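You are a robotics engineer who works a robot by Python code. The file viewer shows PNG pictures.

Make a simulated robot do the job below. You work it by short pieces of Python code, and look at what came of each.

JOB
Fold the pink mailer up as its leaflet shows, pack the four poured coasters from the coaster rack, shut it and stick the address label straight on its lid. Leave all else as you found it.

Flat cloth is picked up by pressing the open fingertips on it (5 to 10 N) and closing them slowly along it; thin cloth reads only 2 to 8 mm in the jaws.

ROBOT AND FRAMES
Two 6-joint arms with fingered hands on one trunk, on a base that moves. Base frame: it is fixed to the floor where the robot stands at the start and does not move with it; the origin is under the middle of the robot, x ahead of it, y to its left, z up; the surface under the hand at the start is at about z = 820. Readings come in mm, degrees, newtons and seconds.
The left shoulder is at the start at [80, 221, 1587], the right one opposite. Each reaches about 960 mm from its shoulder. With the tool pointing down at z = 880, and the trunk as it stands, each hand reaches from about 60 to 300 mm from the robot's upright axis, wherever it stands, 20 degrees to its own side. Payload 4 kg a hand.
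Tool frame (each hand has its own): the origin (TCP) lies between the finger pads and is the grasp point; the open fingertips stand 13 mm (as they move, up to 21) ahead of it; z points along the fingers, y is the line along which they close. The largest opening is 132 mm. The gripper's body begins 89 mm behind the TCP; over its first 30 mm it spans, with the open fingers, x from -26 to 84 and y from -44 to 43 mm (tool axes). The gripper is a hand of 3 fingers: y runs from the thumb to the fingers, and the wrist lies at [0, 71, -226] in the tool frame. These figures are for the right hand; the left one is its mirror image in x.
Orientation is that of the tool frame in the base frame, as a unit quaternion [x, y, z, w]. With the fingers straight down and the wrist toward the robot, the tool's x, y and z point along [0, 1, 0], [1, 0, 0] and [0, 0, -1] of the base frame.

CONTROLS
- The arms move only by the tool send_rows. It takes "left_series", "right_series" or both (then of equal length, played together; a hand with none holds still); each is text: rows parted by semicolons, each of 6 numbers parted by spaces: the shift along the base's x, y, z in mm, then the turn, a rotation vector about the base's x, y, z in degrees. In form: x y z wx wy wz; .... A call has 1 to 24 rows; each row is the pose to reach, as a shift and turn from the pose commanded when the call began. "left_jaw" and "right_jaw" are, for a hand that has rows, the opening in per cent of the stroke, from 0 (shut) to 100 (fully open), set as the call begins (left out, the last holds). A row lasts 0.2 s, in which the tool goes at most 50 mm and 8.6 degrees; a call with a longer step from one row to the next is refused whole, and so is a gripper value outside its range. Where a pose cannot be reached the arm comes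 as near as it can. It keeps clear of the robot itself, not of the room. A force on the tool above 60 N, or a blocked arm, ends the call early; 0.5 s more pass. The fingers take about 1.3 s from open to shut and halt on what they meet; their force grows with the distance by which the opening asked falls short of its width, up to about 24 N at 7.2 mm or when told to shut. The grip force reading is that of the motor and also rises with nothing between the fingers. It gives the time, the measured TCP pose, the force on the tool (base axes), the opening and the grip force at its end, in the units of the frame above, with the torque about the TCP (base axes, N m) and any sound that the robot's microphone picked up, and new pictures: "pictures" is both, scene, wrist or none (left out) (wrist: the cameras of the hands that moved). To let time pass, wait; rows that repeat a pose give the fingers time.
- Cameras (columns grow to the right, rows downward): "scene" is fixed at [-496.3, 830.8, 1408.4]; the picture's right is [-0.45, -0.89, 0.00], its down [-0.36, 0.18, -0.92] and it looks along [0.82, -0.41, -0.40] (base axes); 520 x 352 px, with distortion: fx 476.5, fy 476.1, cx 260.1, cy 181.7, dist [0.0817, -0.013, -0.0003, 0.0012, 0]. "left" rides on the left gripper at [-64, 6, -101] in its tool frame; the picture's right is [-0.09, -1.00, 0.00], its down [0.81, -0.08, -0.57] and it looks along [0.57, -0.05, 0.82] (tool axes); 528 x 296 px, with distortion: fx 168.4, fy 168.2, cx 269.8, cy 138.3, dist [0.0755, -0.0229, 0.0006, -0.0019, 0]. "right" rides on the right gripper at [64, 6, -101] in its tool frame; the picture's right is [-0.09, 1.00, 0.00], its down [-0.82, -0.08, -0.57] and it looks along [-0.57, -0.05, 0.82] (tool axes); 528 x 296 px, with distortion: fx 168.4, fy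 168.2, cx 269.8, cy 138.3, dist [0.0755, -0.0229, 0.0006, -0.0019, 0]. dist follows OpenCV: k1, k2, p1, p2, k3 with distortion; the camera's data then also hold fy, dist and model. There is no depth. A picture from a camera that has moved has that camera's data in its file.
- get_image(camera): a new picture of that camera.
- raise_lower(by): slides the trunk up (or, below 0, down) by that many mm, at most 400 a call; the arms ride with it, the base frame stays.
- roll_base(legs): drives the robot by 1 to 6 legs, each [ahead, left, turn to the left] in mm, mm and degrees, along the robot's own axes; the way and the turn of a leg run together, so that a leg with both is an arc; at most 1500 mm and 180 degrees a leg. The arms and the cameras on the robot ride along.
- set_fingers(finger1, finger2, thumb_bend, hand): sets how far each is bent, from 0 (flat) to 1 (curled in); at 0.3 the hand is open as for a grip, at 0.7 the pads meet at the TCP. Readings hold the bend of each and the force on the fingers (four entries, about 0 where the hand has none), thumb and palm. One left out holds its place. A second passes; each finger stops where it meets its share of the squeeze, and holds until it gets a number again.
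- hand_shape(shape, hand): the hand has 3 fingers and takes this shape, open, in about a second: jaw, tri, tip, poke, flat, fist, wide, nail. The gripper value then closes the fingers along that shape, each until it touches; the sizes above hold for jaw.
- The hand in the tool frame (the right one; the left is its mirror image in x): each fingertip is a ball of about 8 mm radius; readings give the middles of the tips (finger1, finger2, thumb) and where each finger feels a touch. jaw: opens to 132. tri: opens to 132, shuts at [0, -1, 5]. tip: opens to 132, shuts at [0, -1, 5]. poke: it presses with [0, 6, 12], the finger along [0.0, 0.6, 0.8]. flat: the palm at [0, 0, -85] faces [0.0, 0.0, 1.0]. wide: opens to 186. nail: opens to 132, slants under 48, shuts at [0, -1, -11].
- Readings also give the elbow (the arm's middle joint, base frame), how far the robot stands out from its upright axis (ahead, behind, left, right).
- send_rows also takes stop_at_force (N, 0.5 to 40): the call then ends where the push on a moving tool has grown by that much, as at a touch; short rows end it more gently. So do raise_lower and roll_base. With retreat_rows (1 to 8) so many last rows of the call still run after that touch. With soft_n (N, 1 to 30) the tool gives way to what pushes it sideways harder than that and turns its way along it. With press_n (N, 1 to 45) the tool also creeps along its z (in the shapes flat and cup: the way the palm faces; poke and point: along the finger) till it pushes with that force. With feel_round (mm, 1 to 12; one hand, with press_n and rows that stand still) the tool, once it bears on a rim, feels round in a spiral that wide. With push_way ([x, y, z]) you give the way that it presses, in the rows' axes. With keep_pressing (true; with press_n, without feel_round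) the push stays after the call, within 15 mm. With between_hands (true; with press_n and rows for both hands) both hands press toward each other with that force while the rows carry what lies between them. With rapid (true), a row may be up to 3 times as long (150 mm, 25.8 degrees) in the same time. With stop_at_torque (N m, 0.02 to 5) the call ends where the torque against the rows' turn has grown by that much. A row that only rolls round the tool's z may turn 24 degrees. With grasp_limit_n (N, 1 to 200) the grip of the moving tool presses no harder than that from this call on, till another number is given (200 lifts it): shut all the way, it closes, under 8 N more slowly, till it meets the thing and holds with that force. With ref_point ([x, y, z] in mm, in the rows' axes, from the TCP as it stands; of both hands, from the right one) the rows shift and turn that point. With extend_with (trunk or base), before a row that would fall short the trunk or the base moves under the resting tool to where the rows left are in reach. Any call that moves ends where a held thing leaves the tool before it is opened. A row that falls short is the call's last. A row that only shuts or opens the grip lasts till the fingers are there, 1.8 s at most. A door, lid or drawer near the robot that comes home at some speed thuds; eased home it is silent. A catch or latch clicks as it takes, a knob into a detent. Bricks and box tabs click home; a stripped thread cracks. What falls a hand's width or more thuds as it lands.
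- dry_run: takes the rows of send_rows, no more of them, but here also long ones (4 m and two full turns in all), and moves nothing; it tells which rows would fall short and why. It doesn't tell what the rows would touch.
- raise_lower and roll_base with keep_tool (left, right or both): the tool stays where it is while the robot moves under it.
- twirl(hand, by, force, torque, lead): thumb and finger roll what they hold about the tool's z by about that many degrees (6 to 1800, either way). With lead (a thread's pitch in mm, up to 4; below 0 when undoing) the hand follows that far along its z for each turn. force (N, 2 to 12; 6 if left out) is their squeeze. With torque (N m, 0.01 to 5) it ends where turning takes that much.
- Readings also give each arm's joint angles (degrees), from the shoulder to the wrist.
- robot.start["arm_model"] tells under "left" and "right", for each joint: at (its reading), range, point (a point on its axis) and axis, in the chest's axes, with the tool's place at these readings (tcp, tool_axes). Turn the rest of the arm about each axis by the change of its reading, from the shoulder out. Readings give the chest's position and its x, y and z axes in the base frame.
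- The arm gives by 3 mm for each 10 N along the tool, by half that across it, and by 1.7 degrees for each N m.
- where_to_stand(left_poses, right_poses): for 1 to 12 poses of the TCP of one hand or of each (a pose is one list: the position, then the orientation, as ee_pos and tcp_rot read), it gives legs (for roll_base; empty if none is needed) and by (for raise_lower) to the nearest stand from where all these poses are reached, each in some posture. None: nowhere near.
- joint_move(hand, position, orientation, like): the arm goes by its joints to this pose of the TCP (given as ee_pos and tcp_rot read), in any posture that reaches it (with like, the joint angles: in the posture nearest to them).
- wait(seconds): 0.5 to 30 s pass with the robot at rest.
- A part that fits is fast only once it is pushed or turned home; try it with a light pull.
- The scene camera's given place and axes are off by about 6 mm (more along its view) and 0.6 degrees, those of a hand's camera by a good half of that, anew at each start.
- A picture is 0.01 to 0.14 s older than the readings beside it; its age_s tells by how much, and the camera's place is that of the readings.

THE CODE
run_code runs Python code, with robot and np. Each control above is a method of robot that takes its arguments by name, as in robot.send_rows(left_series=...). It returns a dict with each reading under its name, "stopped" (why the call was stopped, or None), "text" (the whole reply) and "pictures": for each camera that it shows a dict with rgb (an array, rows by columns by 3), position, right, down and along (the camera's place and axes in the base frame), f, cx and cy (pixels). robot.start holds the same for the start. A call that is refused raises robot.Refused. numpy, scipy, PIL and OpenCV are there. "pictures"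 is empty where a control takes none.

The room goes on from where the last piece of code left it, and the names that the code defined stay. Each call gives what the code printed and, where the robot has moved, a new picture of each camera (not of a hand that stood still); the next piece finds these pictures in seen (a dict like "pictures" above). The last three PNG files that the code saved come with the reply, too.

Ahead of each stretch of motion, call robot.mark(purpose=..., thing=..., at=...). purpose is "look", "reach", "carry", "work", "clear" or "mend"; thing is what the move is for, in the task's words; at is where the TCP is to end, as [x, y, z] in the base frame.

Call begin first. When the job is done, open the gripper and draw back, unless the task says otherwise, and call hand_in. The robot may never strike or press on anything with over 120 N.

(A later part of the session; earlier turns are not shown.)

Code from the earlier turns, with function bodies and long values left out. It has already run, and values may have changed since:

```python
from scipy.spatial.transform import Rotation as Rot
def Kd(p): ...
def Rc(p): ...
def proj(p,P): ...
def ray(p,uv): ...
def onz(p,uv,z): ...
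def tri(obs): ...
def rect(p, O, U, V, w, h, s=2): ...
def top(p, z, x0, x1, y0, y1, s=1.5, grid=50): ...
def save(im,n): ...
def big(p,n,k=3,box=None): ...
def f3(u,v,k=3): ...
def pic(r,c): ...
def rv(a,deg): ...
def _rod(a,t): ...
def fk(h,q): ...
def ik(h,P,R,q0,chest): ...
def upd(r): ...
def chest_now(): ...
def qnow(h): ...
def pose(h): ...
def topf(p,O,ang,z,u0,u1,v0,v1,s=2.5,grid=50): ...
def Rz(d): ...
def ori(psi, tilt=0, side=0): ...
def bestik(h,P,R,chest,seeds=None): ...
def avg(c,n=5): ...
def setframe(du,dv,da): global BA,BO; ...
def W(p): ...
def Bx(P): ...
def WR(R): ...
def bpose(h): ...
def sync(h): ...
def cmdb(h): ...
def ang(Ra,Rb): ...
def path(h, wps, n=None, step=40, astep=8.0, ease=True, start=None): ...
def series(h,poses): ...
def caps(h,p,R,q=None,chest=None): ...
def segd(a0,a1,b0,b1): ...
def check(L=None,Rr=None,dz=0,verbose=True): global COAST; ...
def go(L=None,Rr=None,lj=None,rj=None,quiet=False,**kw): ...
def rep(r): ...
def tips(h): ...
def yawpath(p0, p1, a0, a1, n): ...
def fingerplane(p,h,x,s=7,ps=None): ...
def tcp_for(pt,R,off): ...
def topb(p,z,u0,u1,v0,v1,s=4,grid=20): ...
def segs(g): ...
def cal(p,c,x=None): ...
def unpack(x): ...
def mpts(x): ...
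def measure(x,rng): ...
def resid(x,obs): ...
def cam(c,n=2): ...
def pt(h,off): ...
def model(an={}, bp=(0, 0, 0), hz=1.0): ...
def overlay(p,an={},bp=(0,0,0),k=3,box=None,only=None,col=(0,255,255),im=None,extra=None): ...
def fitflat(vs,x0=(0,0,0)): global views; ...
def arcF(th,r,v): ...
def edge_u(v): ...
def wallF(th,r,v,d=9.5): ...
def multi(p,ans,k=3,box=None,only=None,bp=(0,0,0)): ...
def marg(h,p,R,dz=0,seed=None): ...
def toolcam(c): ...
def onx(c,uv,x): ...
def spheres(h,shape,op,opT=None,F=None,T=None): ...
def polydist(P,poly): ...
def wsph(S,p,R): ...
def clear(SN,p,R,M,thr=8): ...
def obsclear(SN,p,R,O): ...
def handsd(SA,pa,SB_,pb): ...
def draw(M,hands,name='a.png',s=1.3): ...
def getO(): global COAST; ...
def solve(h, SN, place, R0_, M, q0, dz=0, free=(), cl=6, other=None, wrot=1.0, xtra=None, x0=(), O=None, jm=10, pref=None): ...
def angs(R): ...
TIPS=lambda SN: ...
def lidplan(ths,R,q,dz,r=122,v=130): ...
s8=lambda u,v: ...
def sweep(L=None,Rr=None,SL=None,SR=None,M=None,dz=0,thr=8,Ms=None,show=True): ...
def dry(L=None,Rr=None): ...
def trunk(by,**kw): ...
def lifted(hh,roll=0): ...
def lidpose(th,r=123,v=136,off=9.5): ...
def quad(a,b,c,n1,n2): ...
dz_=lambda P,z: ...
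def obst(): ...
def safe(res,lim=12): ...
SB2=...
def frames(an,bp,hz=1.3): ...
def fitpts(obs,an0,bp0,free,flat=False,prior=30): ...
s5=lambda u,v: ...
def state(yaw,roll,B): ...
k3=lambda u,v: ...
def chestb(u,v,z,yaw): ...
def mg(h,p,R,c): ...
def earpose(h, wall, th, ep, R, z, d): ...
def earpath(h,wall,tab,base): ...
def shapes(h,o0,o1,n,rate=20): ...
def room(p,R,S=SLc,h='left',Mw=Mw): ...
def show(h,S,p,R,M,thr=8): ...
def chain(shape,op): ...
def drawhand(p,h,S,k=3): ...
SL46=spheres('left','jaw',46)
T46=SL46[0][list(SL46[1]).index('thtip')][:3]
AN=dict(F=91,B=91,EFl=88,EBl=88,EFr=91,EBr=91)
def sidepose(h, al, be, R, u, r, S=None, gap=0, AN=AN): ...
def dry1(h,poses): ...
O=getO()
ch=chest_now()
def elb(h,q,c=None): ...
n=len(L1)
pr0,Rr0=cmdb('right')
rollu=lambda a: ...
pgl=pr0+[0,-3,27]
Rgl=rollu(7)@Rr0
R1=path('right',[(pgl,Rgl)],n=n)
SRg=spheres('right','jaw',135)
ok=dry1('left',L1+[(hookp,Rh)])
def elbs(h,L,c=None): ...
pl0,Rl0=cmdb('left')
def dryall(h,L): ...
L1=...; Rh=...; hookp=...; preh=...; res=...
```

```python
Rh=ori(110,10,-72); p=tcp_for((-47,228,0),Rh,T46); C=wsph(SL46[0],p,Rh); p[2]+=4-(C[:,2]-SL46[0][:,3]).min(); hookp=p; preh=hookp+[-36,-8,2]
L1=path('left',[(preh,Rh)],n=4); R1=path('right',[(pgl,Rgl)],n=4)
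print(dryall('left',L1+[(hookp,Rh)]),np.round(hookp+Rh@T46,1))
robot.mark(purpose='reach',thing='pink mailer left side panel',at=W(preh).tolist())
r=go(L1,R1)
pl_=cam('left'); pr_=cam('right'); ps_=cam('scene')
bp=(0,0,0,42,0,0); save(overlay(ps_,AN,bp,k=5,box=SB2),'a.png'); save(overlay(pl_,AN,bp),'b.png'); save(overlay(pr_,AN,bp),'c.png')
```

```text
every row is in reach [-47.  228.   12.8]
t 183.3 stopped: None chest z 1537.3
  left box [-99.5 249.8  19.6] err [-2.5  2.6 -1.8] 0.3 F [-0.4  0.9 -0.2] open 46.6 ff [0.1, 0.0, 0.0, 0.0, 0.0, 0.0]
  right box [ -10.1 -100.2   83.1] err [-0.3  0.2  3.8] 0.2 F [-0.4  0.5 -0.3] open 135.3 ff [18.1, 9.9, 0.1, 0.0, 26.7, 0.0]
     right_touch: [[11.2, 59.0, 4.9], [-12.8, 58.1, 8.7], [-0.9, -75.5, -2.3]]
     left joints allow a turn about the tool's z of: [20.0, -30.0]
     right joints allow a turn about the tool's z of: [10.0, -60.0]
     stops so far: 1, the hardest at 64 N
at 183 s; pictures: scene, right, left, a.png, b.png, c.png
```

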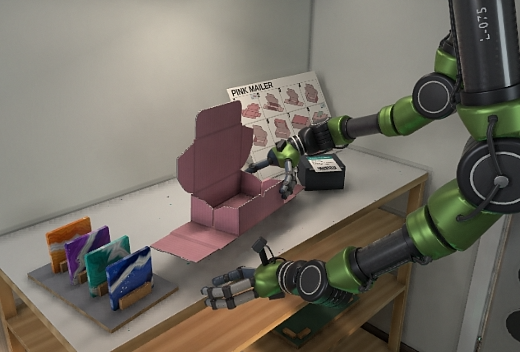

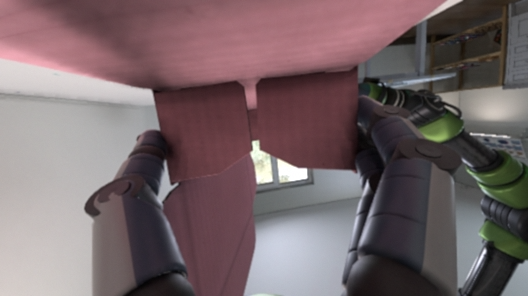

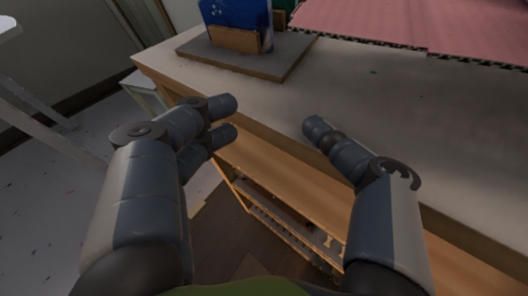

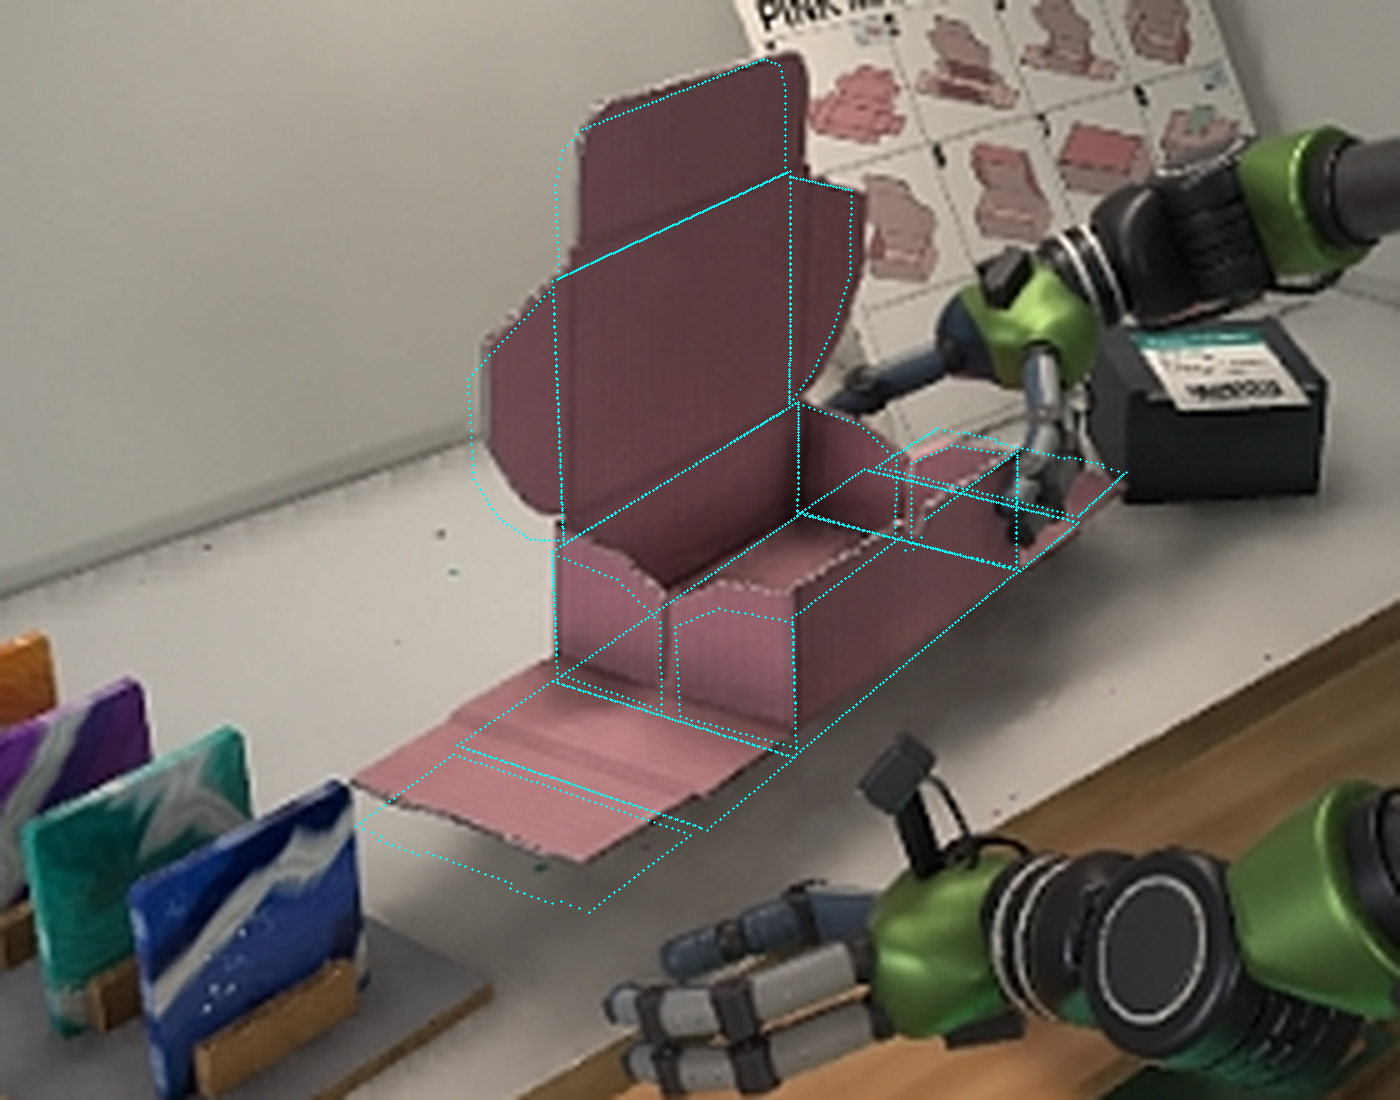

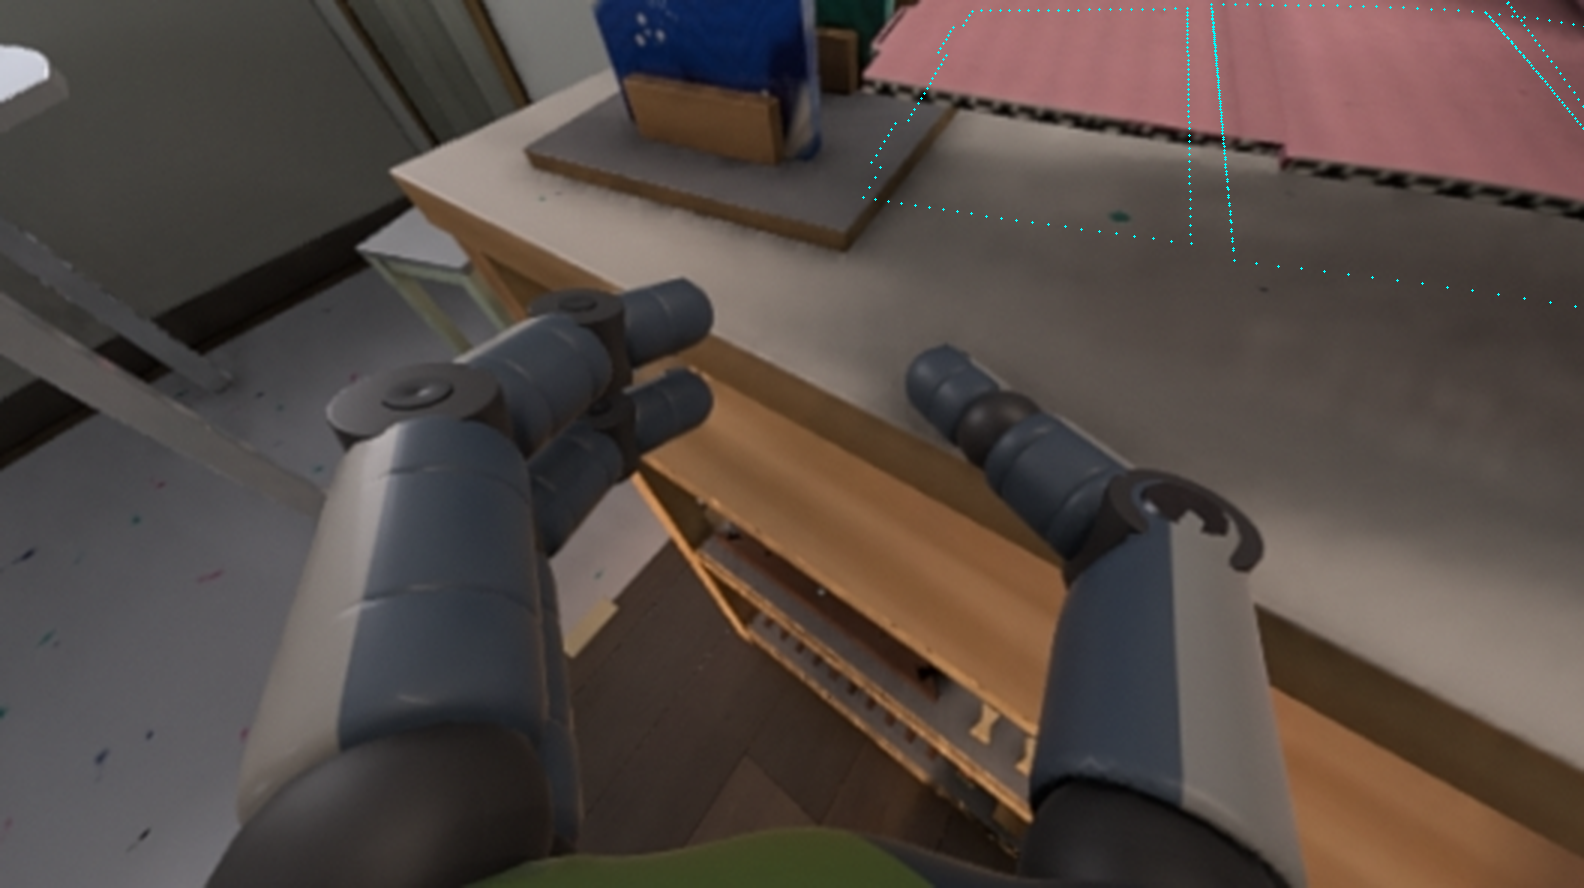

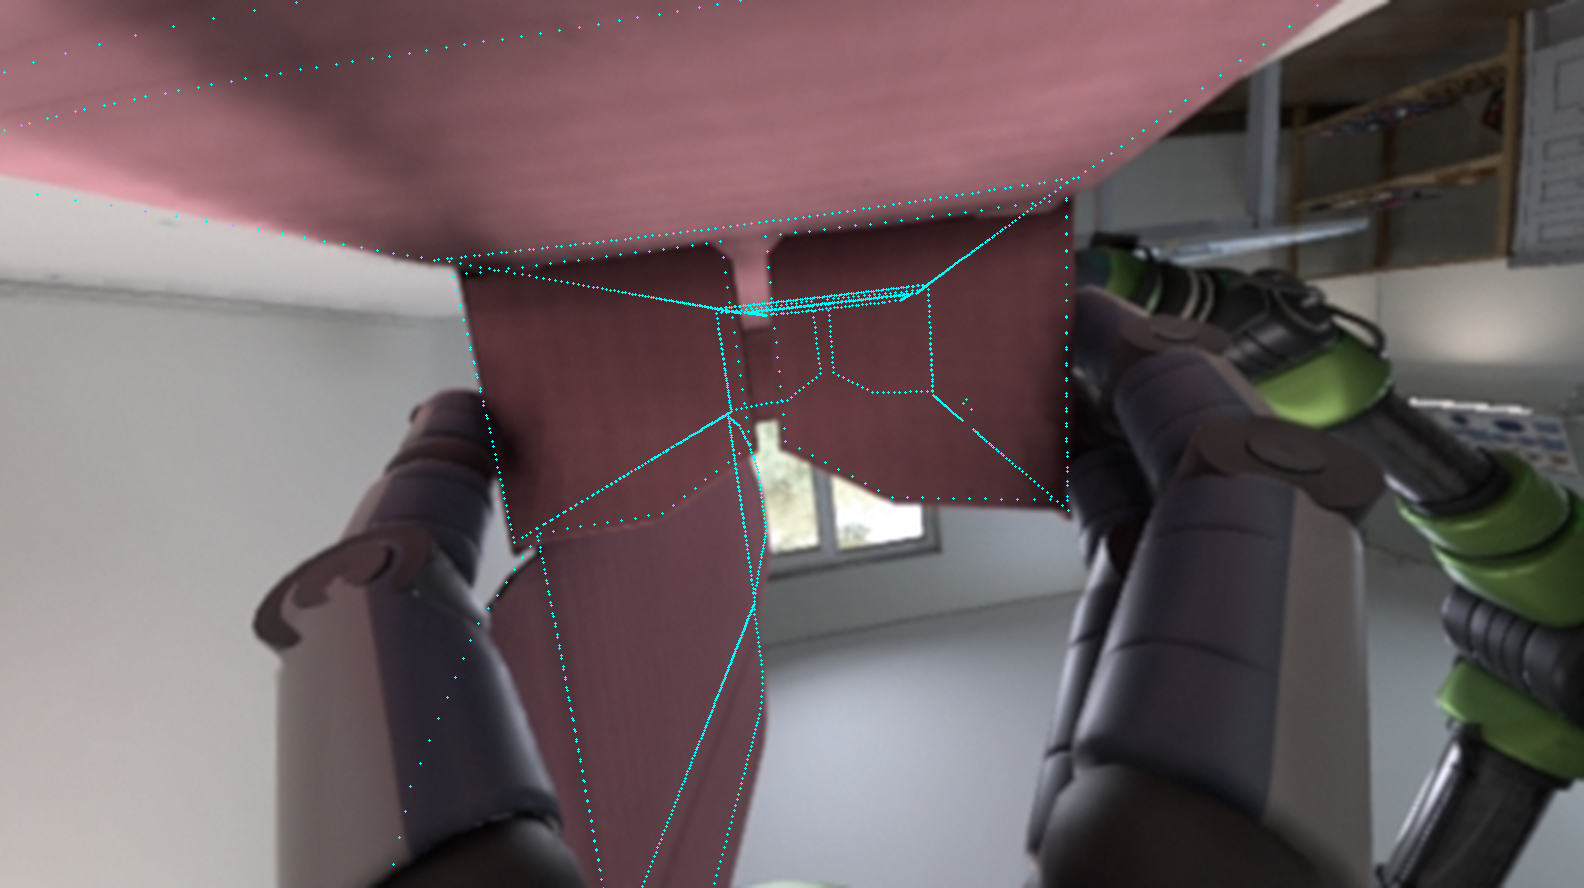

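```python
sync('left'); sync('right')
obs=[(pl_,k3(866,85),'Il',-61,249.2),(pl_,k3(1283,160),'Sl',-67.5,176.3),
(pr_,k3(458,267),'Sr',67.5,-108.2),(pr_,k3(1075,195),'Sr',-67.5,-108.2),(pr_,k3(515,553),'B',133.7,-105),(pr_,k3(1070,515),'F',-134.8,-105),
(ps_,s5(582,860),'Il',-61,249.2),(ps_,s5(353,783),'Il',61,249.2),(ps_,s5(865,193),'Wr',237,-156.3),(ps_,s5(485,345),'Wl',237,156.3),(ps_,s5(557,660),'Sl',67.5,108.2),(ps_,s5(795,592),'F',-134.8,105),(ps_,s5(797,727),'F',-66.6,105)]
an,bp=fitpts(obs,dict(AN,Sl=0,Wl=2,L=0),[0,0,0,48,3,0],['B','F','Sl','Wl'])
Tb=frames(an,bp)['base']; pr0,Rr0=cmdb('right')
Rg=Tb[:3,:3].T@Rr0; pg=Tb[:3,:3].T@(pr0-Tb[:3,3]); print('grip in box',np.round(pg,1),angs(Rg))
tab=[(17,0,110,10,-72,-47,42),(26,0,108,6,-71,-47,43),(40,0,104,-2,-68,-47,45),(55,0,98,-10,-62,-46,47),(73,0,94,-17,-54,-44,50),(90,0,92,-22,-46,-42,54),(90,25,90,-22,-42,-36,48),(90,55,90,-22,-37,-27,45),(90,85,90,-22,-31,-17,44)]
LS=[]
for al,be,ps,tl,sd,u,rr in tab:
    p,R,M,k=sidepose('left',al,be,ori(ps,tl,sd),u,rr); LS.append((p,R))
    print(al,be,'k',k,'th',np.round(p+R@T46),{a+'-'+b:d for (a,b),d in clear(SL46,p,R,M,4).items()})
Lall=path('left',[(hookp,Rh)]+LS,step=20); print(elbs('left',Lall),dryall('left',Lall)); sweep(Lall,None,SL46,SRg,M={},thr=3);
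```

```text
bp [-0.4  2.1 -0.3 49.   2.8  0.2] {'F': 91.4, 'B': 91.5, 'EFl': 88, 'EBl': 88, 'EFr': 91, 'EBr': 91, 'Sl': 1.1, 'Wl': 4.3, 'L': 0} err [3.6 0.4 3.7 1.5 0.9 1.8 1.1 1.3 1.1 0.1 1.9 0.8 1.2]
grip in box [  -9.2 -100.5   39.1] [177, 1, -61]
17 0 k 13.0 th [-47. 227.  14.] {'th2-Il': -0.0}
26 0 k 15.5 th [-47. 225.  30.] {'th2-Il': -0.1}
40 0 k 17.0 th [-47. 217.  58.] {'th2-Il': -0.2}
55 0 k 16.25 th [-46. 199.  86.] {'th2-Il': -0.2}
73 0 k 12.25 th [-44. 166. 114.] {'th2-Il': -0.0}
90 0 k 3.25 th [-42. 121. 130.] {'thtip-Il': 3.6, 'th3-Il': 2.0, 'th2-Il': -0.0}
90 25 k -0.5 th [-36.  95. 123.] {'thtip-Il': -0.1, 'th3-Il': 1.1, 'th2-Il': 3.0}
90 55 k -0.75 th [-27.  73. 109.] {'thtip-Il': -0.2, 'th3-Il': 3.2}
90 85 k -0.75 th [-17.  61.  87.] {'f2tip-EFl': -0.4, 'f1tip-Sl': 2.5, 'f23-Sl': 2.2, 'f2tip-Sl': -2.1, 'f1tip-Pl': 2.5, 'thtip-Il': -0.2}
[(-33, 202), (-19, 203), (-27, 193), (-33, 179), (-34, 170), (-31, 165), (-33, 167), (-32, 170), (-33, 176), (-31, 183), (-27, 191), (-17, 199), (-3, 207), (13, 212), (35, 215)] left hand would fall short: row 4, 5, 6, 7, 8, 9, 10, 11 (row 4: the arm would meet the robot's body; short by 7.0 mm and 3.0 degrees; another posture of the arm reaches the last pose; with extend_wit
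15 rows {}
  end q {'left': [5, -12, 89, 72, -63, 56], 'right': [8, 5, 63, 80, -52, 151]}
at 183 s; pictures: scene
```

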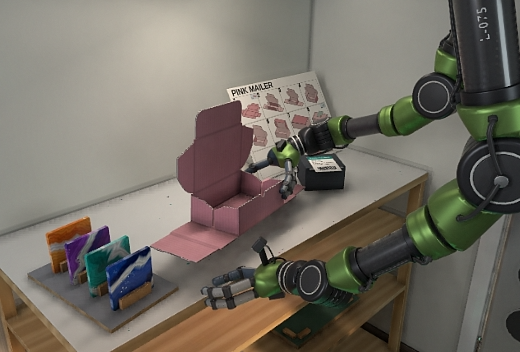

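```python
def arc(tab,h='left',S=None):
    s=1 if h=='left' else -1
    return [sidepose(h,al,be,ori(s*ps,tl,s*sd),u,rr,S=S)[:2] for al,be,ps,tl,sd,u,rr in tab]
tabs={'a':[(17,0,110,10,-72,-47,42),(26,0,108,6,-71,-47,43),(40,0,104,-2,-68,-47,45),(55,0,98,-10,-62,-46,47),(73,0,94,-17,-54,-44,50),(90,0,92,-22,-46,-42,54),(90,25,90,-22,-42,-36,48)],
'b':[(17,0,110,10,-72,-47,42),(26,0,110,6,-71,-47,43),(40,0,110,0,-68,-47,45),(55,0,108,-6,-60,-46,47),(73,0,104,-14,-48,-44,50),(90,0,96,-22,-38,-40,54),(90,25,92,-22,-36,-34,48)],
'c':[(17,0,110,10,-72,-47,42),(26,0,104,6,-72,-47,43),(40,0,94,-2,-70,-47,45),(55,0,88,-10,-66,-46,47),(73,0,86,-17,-58,-44,50),(90,0,88,-22,-48,-42,54),(90,25,90,-22,-42,-36,48)]}
fw=ch[1][:,0]
for k,t in tabs.items():
    A=path('left',arc(t),step=25,start=(hookp,Rh))
    for nm,d in(('now',np.zeros(3)),('up50',np.array([0,0,48.])),('back70',-70*fw),('back110',-110*fw)):
        E=np.array(elbs('left',A,(ch[0]+d,ch[1]))); bad=[tuple(e) for e in E.tolist() if np.hypot(max(e[0]+20,0),e[1])<188]
        print(k,nm,bad)
for d in(0,70,110): print(d,mg('right',pg,Rg,(ch[0]-d*fw,ch[1])),mg('left',hookp,Rh,(ch[0]-d*fw,ch[1])),mg('left',np.array([-10,110,28.]),ori(90,0,-25),(ch[0]-d*fw,ch[1])))
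```

```text
a now [(-33, 177), (-33, 168), (-32, 165), (-33, 168), (-33, 173), (-32, 181)]
a up50 [(-4, 182), (-6, 178), (-11, 178), (-12, 182)]
a back70 []
a back110 []
b now [(-57, 184), (-59, 181), (-57, 180), (-48, 182), (-35, 187)]
b up50 [(-36, 187), (-37, 186), (-30, 187)]
b back70 []
b back110 []
c now [(-20, 185), (-14, 172), (-5, 167), (-3, 166), (-8, 168), (-12, 172), (-19, 179)]
c up50 [(16, 183), (9, 184)]
c back70 []
c back110 []
0 (31, [7, 9, 51, 85, -49, 141]) (35, [9, -20, 69, 128, -29, -47]) (57, [-3, -7, 85, 45, -57, 70])
70 (15, [6, 30, 17, 97, -49, 123]) (34, [6, -11, 63, 129, -26, -46]) (58, [-3, 4, 73, 46, -57, 69])
110 None (33, [5, -6, 57, 130, -25, -46]) (59, [-2, 11, 64, 46, -56, 67])
at 183 s; pictures: none, as the robot has not moved
```

```python
SL132=spheres('left','jaw',132); T132=SL132[0][list(SL132[1]).index('thtip')][:3]
def cnorm(S,p,R,poly):
    C=wsph(S[0],p,R); d=polydist(C,poly)-S[0][:,3]; i=d.argmin(); g=np.array([(polydist(C[i:i+1]+e*0.2,poly)-polydist(C[i:i+1]-e*0.2,poly))[0]/0.4 for e in np.eye(3)])
    return str(S[1][i]),np.round(-g,2)
def arcinfo(tab,S,h='left',start=None):
    s=1 if h=='left' else -1; out=[]; tt=S[0][list(S[1]).index('thtip')][:3]
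    for al,be,ps,tl,sd,u,rr in tab:
        p,R,M,k=sidepose(h,al,be,ori(s*ps,tl,s*sd),u,rr,S=S); out.append((p,R))
        print(al,be,'k',k,'th',np.round(p+R@tt),cnorm(S,p,R,M['I'+h[0]]),{a+'-'+b:d for (a,b),d in clear(S,p,R,M,4).items() if b!='I'+h[0]},{o:round(d.min()) for o,d in obsclear(S,p,R,O).items() if d.min()<45})
    return out
tab=[(13,0,122,6,-72,-47,44),(24,0,121,3,-71,-47,44),(40,0,120,-2,-68,-47,45),(55,0,118,-7,-62,-46,47),(73,0,114,-12,-54,-44,50),(90,0,108,-15,-46,-42,54),(90,25,104,-16,-42,-36,48),(90,55,100,-16,-37,-27,45)]
A=arcinfo(tab,SL132)
AA=path('left',A,step=25); print(elbs('left',AA),dryall('left',AA)); sweep(AA,None,SL132,SRg,M={},thr=3);
```

```text
13 0 k 8.75 th [-47. 228.  10.] ('th2', array([ 0.16, -0.23,  0.96])) {'thtip-table': 2.1, 'th3-table': 3.6} {}
24 0 k 9.25 th [-47. 224.  32.] ('th2', array([ 0.18, -0.41,  0.9 ])) {} {}
40 0 k 9.0 th [-47. 212.  64.] ('th2', array([ 0.2 , -0.64,  0.75])) {} {}
55 0 k 8.0 th [-46. 193.  91.] ('th2', array([ 0.11, -0.82,  0.57])) {} {}
73 0 k 3.75 th [-44. 158. 117.] ('th2', array([-0.  , -0.96,  0.29])) {} {}
90 0 k -0.5 th [-42. 117. 130.] ('thtip', array([-0., -1., -0.])) {} {}
90 25 k -0.5 th [-36.  95. 123.] ('thtip', array([-0.  , -0.91, -0.42])) {} {}
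90 55 k -0.75 th [-27.  73. 109.] ('thtip', array([-0.  , -0.57, -0.82])) {} {}
[(-38, 205), (-40, 203), (-59, 197), (-75, 194), (-84, 191), (-87, 191), (-83, 192), (-72, 194), (-51, 200), (-24, 206)] every row is in reach
Traceback (most recent call last):
  File "code43", line 4, in sweep
    n=max(len(L or []),len(Rr or [])); O=getO(); c=chest_now(); c=(c[0]+[0,0,dz],c[1]); res={}
                                         ~~~~^^
  File "code40", line 66, in getO
    COAST=[Bx(c) for c in COAST_W]; return obst()
                                           ~~~~^^
  File "code53", line 7, in obst
    O=_obst(); O['disp']=np.array([Bx(q) for q in DISP_W]); return O
  File "code11", line 38, in obst
    lf=[Bx(A+U*a+V*b) for a in np.linspace(-8,400,25) for b in np.linspace(0,305,20)]
           ~^~~~
ValueError: setting an array element with a sequence. The requested array has an inhomogeneous shape after 3 dimensions. The detected shape was (8, 2, 3) + inhomogeneous part.
at 183 s; pictures: scene
```

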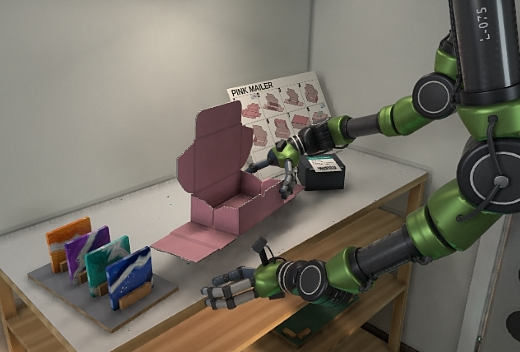

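```python
OBW={k:np.array([W(q) for q in v]) for k,v in O.items()}
def getO(): return {k:np.array([Bx(q) for q in v]) for k,v in OBW.items()}
ARC=A; sweep(AA,None,SL132,SRg,M={},thr=3)
hookp,Rh=ARC[0][0]+[0,0,2.5],ARC[0][1]
pl0,Rl0=cmdb('left')
L1=path('left',[(hookp+[-34,0,6],Rh)],n=4)+path('left',[(hookp,Rh)],n=3,start=(hookp+[-34,0,6],Rh))
Mb=model(an,bp); res=sweep(L1,None,shapes('left',46,132,7,14),SRg,M=Mb,thr=5); print(dryall('left',L1))
pr0,Rr0=cmdb('right')
R1=[(pr0,Rr0)]*5+path('right',[(pg+[0,-1,22],rollu(1)@Rg),(pg+[0,-1.5,4],Rg),(pg+[0,0,-3],Rg),(pg+[0,0,-7],Rg)],n=6)
res2=sweep(None,R1,SL132,SRg,M={},thr=5)
if safe(res,15) and safe(res2,10):
    robot.mark(purpose='reach',thing='pink mailer left side panel',at=W(hookp).tolist())
    r=go(L1,R1,lj=100)
    print(np.round(tips('left'),1))
    pl_=cam('left'); pr_=cam('right'); ps_=cam('scene')
    an2=dict(AN,Sl=14); save(overlay(ps_,an2,k=5,box=SB2),'a.png'); save(overlay(pl_,an2),'b.png'); save(overlay(pr_,an2),'c.png')
```

```text
10 rows {'l thtip-table': (0.4, 0), 'l th3-table': (2.0, 0), 'l J5': (11.9, 1)}
  end q {'left': [8, -21, 99, 69, -51, 54], 'right': [8, 5, 63, 80, -52, 151]}
7 rows {'l J5': (6.7, 6), 'l thtip-table': (4.6, 6)}
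  end q {'left': [7, -23, 70, 157, -26, -66], 'right': [8, 5, 63, 80, -52, 151]}
every row is in reach
11 rows {'r wrist-disp': (12.5, 10)}
  end q {'left': [9, -25, 72, 133, -30, -51], 'right': [7, 10, 48, 86, -49, 138]}
t 186.8 stopped: None chest z 1536.9
  left box [-88.9 286.6  21.4] err [ 0.3 -1.8 -0.1] 0.2 F [-0.5  0.7 -0.6] open 131.8 ff [0.0, 0.1, 0.0, 0.0, 1.0, 0.0]
  right box [  -5.1 -100.5   38.2] err [4.1 0.  6.1] 0.7 F [-0.   0.9 18.6] open 133.9 ff [17.1, 9.7, 0.1, 0.0, 26.3, 0.0]
     left_touch: [-, -, [-9.2, -70.3, -17.4]]
     right_touch: [[10.8, 61.1, 4.3], [-13.6, 59.7, -16.4], [-1.5, -71.7, -1.6]]
     left joints allow a turn about the tool's z of: [20.0, 0.0]
     right joints allow a turn about the tool's z of: [20.0, -30.0]
     stops so far: 1, the hardest at 64 N
[[-119.8  353.2   38.6]
 [-127.3  350.2   16.2]
 [ -45.9  225.2   11.8]]
at 187 s; pictures: scene, right, left, a.png, b.png, c.png
```

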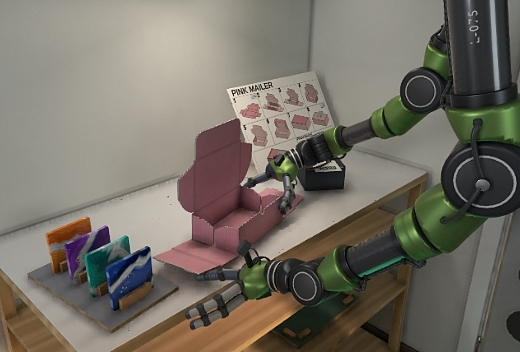

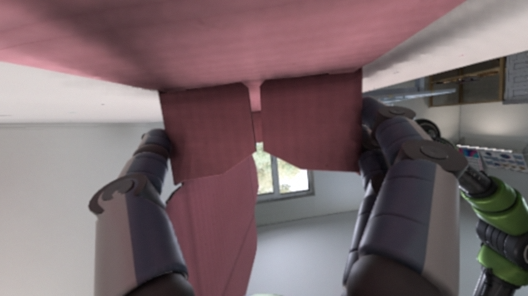

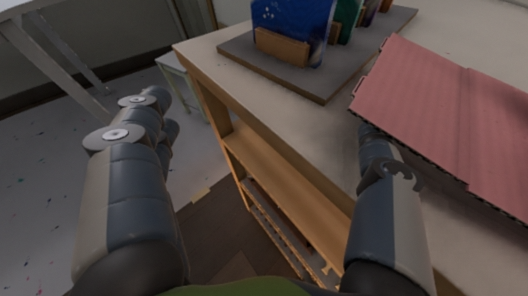

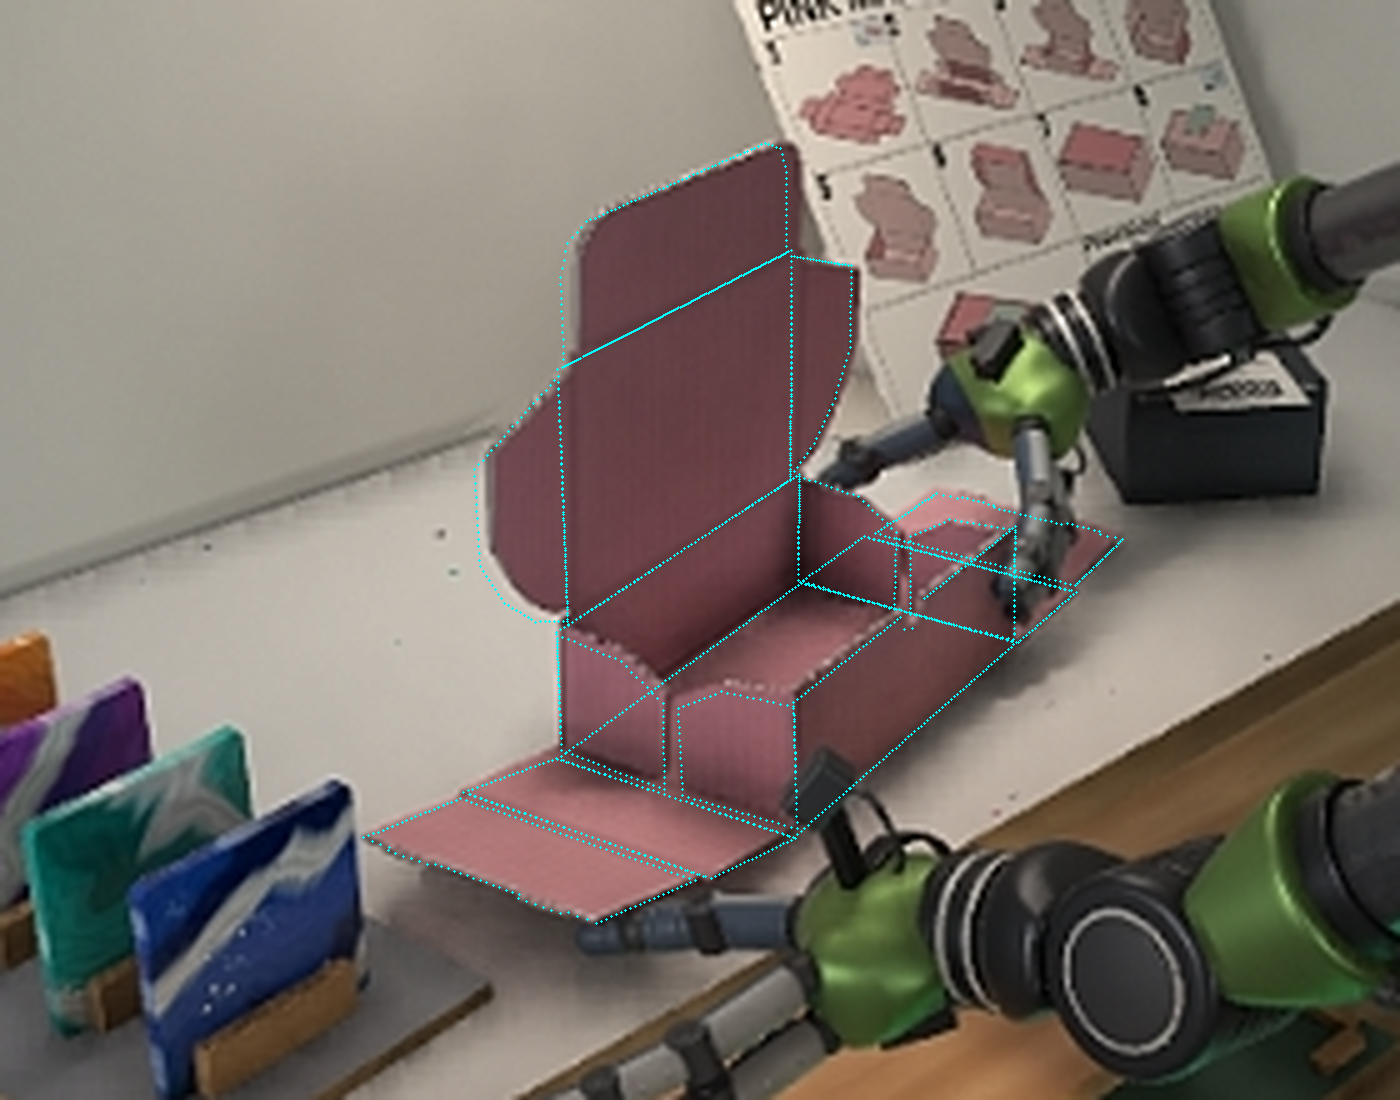

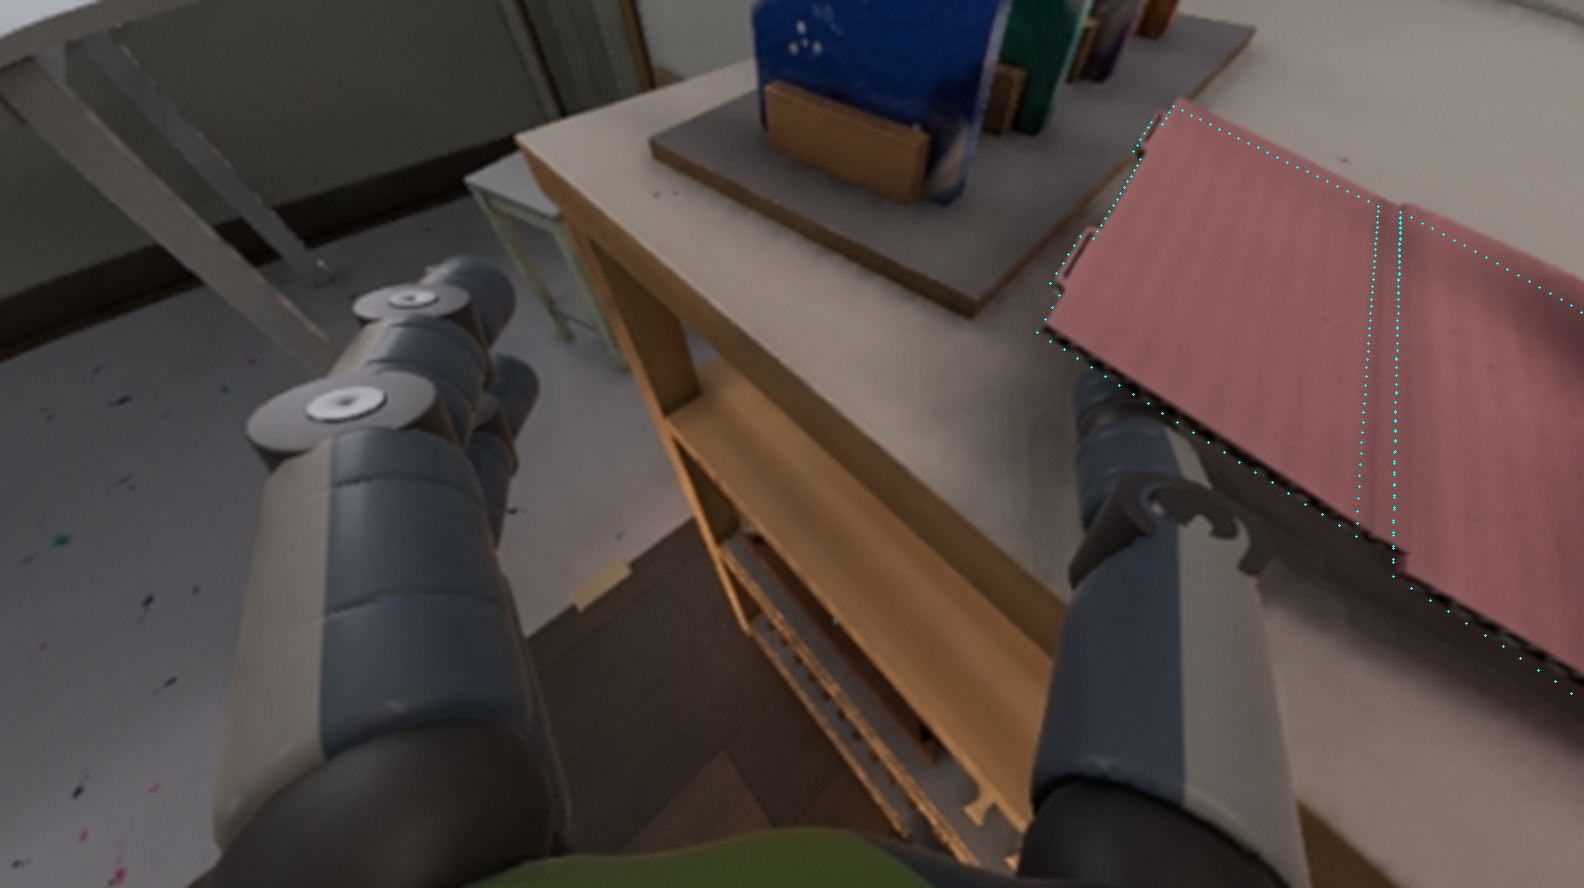

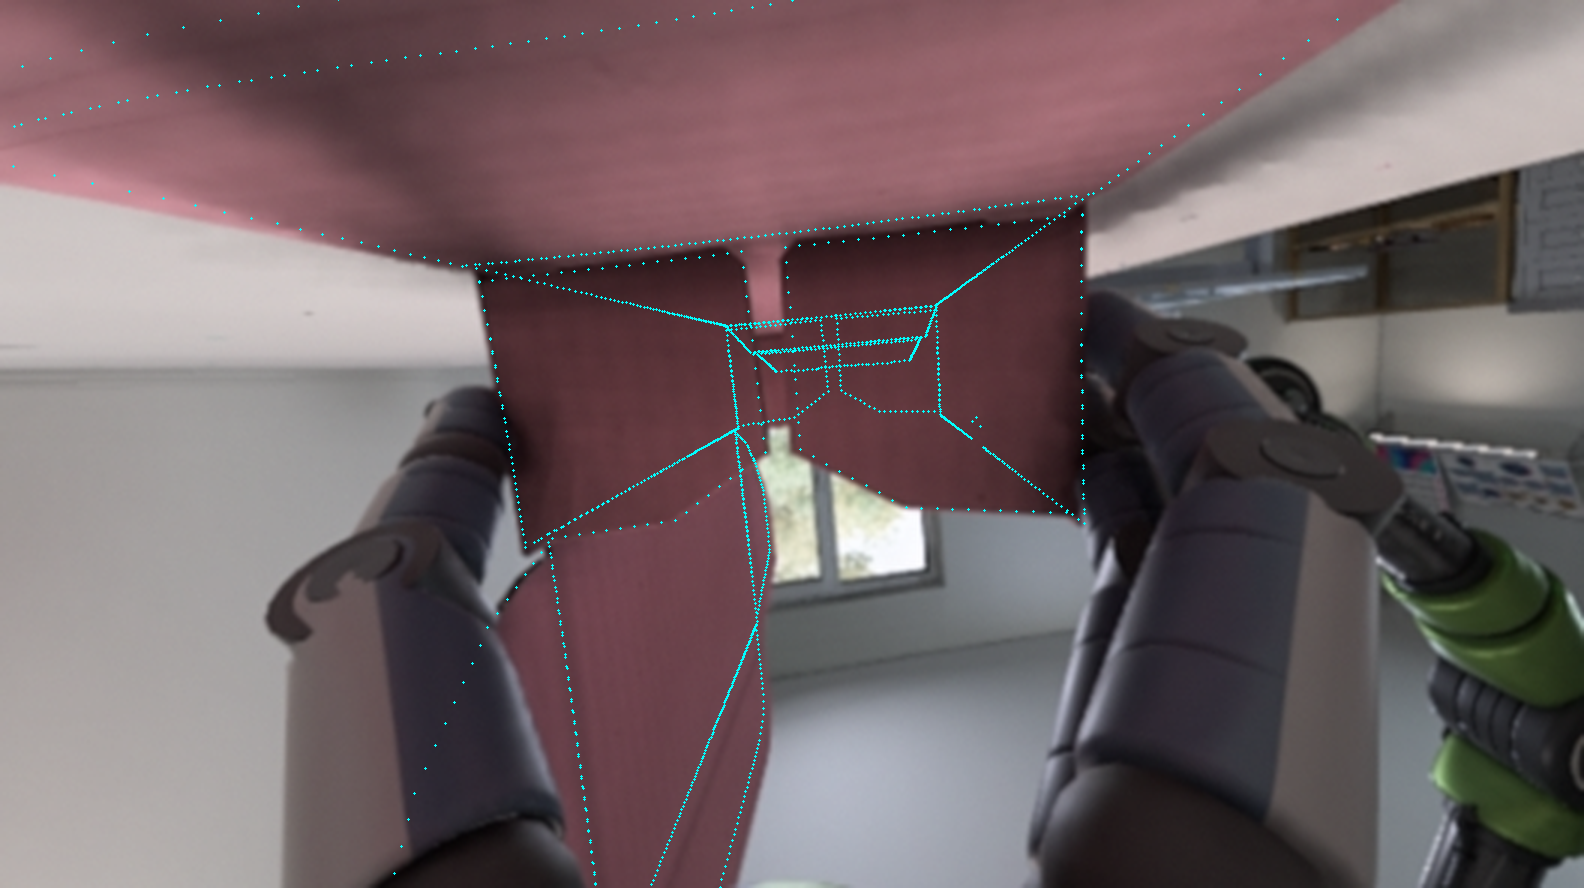

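```python
ARC2=arcinfo([(24,0,121,3,-71,-46,44),(40,0,120,-2,-68,-46,45),(52,0,118,-6,-63,-45,46),(61,0,117,-9,-59,-44,47)],SL132)
L1=path('left',ARC2,step=15); print(len(L1),dryall('left',L1))
robot.mark(purpose='work',thing='pink mailer left side wall',at=W(L1[-1][0]).tolist())
r=go(L1)
pl_=cam('left'); pr_=cam('right'); ps_=cam('scene')
an2=dict(AN,Sl=61); save(overlay(ps_,an2,k=5,box=SB2),'a.png'); save(overlay(pl_,an2),'b.png'); save(overlay(pr_,an2),'c.png')
```

```text
24 0 k 9.25 th [-46. 224.  32.] ('th2', array([ 0.09, -0.41,  0.91])) {} {}
40 0 k 9.25 th [-46. 212.  64.] ('th2', array([ 0.11, -0.64,  0.76])) {} {}
52 0 k 8.25 th [-45. 197.  85.] ('th2', array([ 0.02, -0.79,  0.61])) {} {}
61 0 k 7.0 th [-44. 182. 100.] ('th2', array([-0.  , -0.87,  0.48])) {} {}
6 every row is in reach
t 188.6 stopped: None chest z 1536.9
  left box [-79.5 243.5  89.3] err [ 0.9 -2.2 -0.9] 0.4 F [-0.8  0.  -0.8] open 131.8 ff [0.0, 0.1, 0.0, 0.0, 1.0, 0.1]
  right box [  -5.  -101.1   38.3] err [ 4.2 -0.6  6.2] 0.6 F [ 1.2 -0.8 18.3] open 133.8 ff [17.0, 9.5, 0.0, 0.0, 26.1, 0.0]
     left_touch: [-, -, [-0.6, -76.9, -21.9]]
     right_touch: [[11.3, 60.9, 4.0], [-13.0, 59.9, -16.2], [-1.4, -72.0, -0.8]]
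     left joints allow a turn about the tool's z of: [320.0, 0.0]
     stops so far: 1, the hardest at 64 N
at 189 s; pictures: scene, left, a.png, b.png, c.png
```

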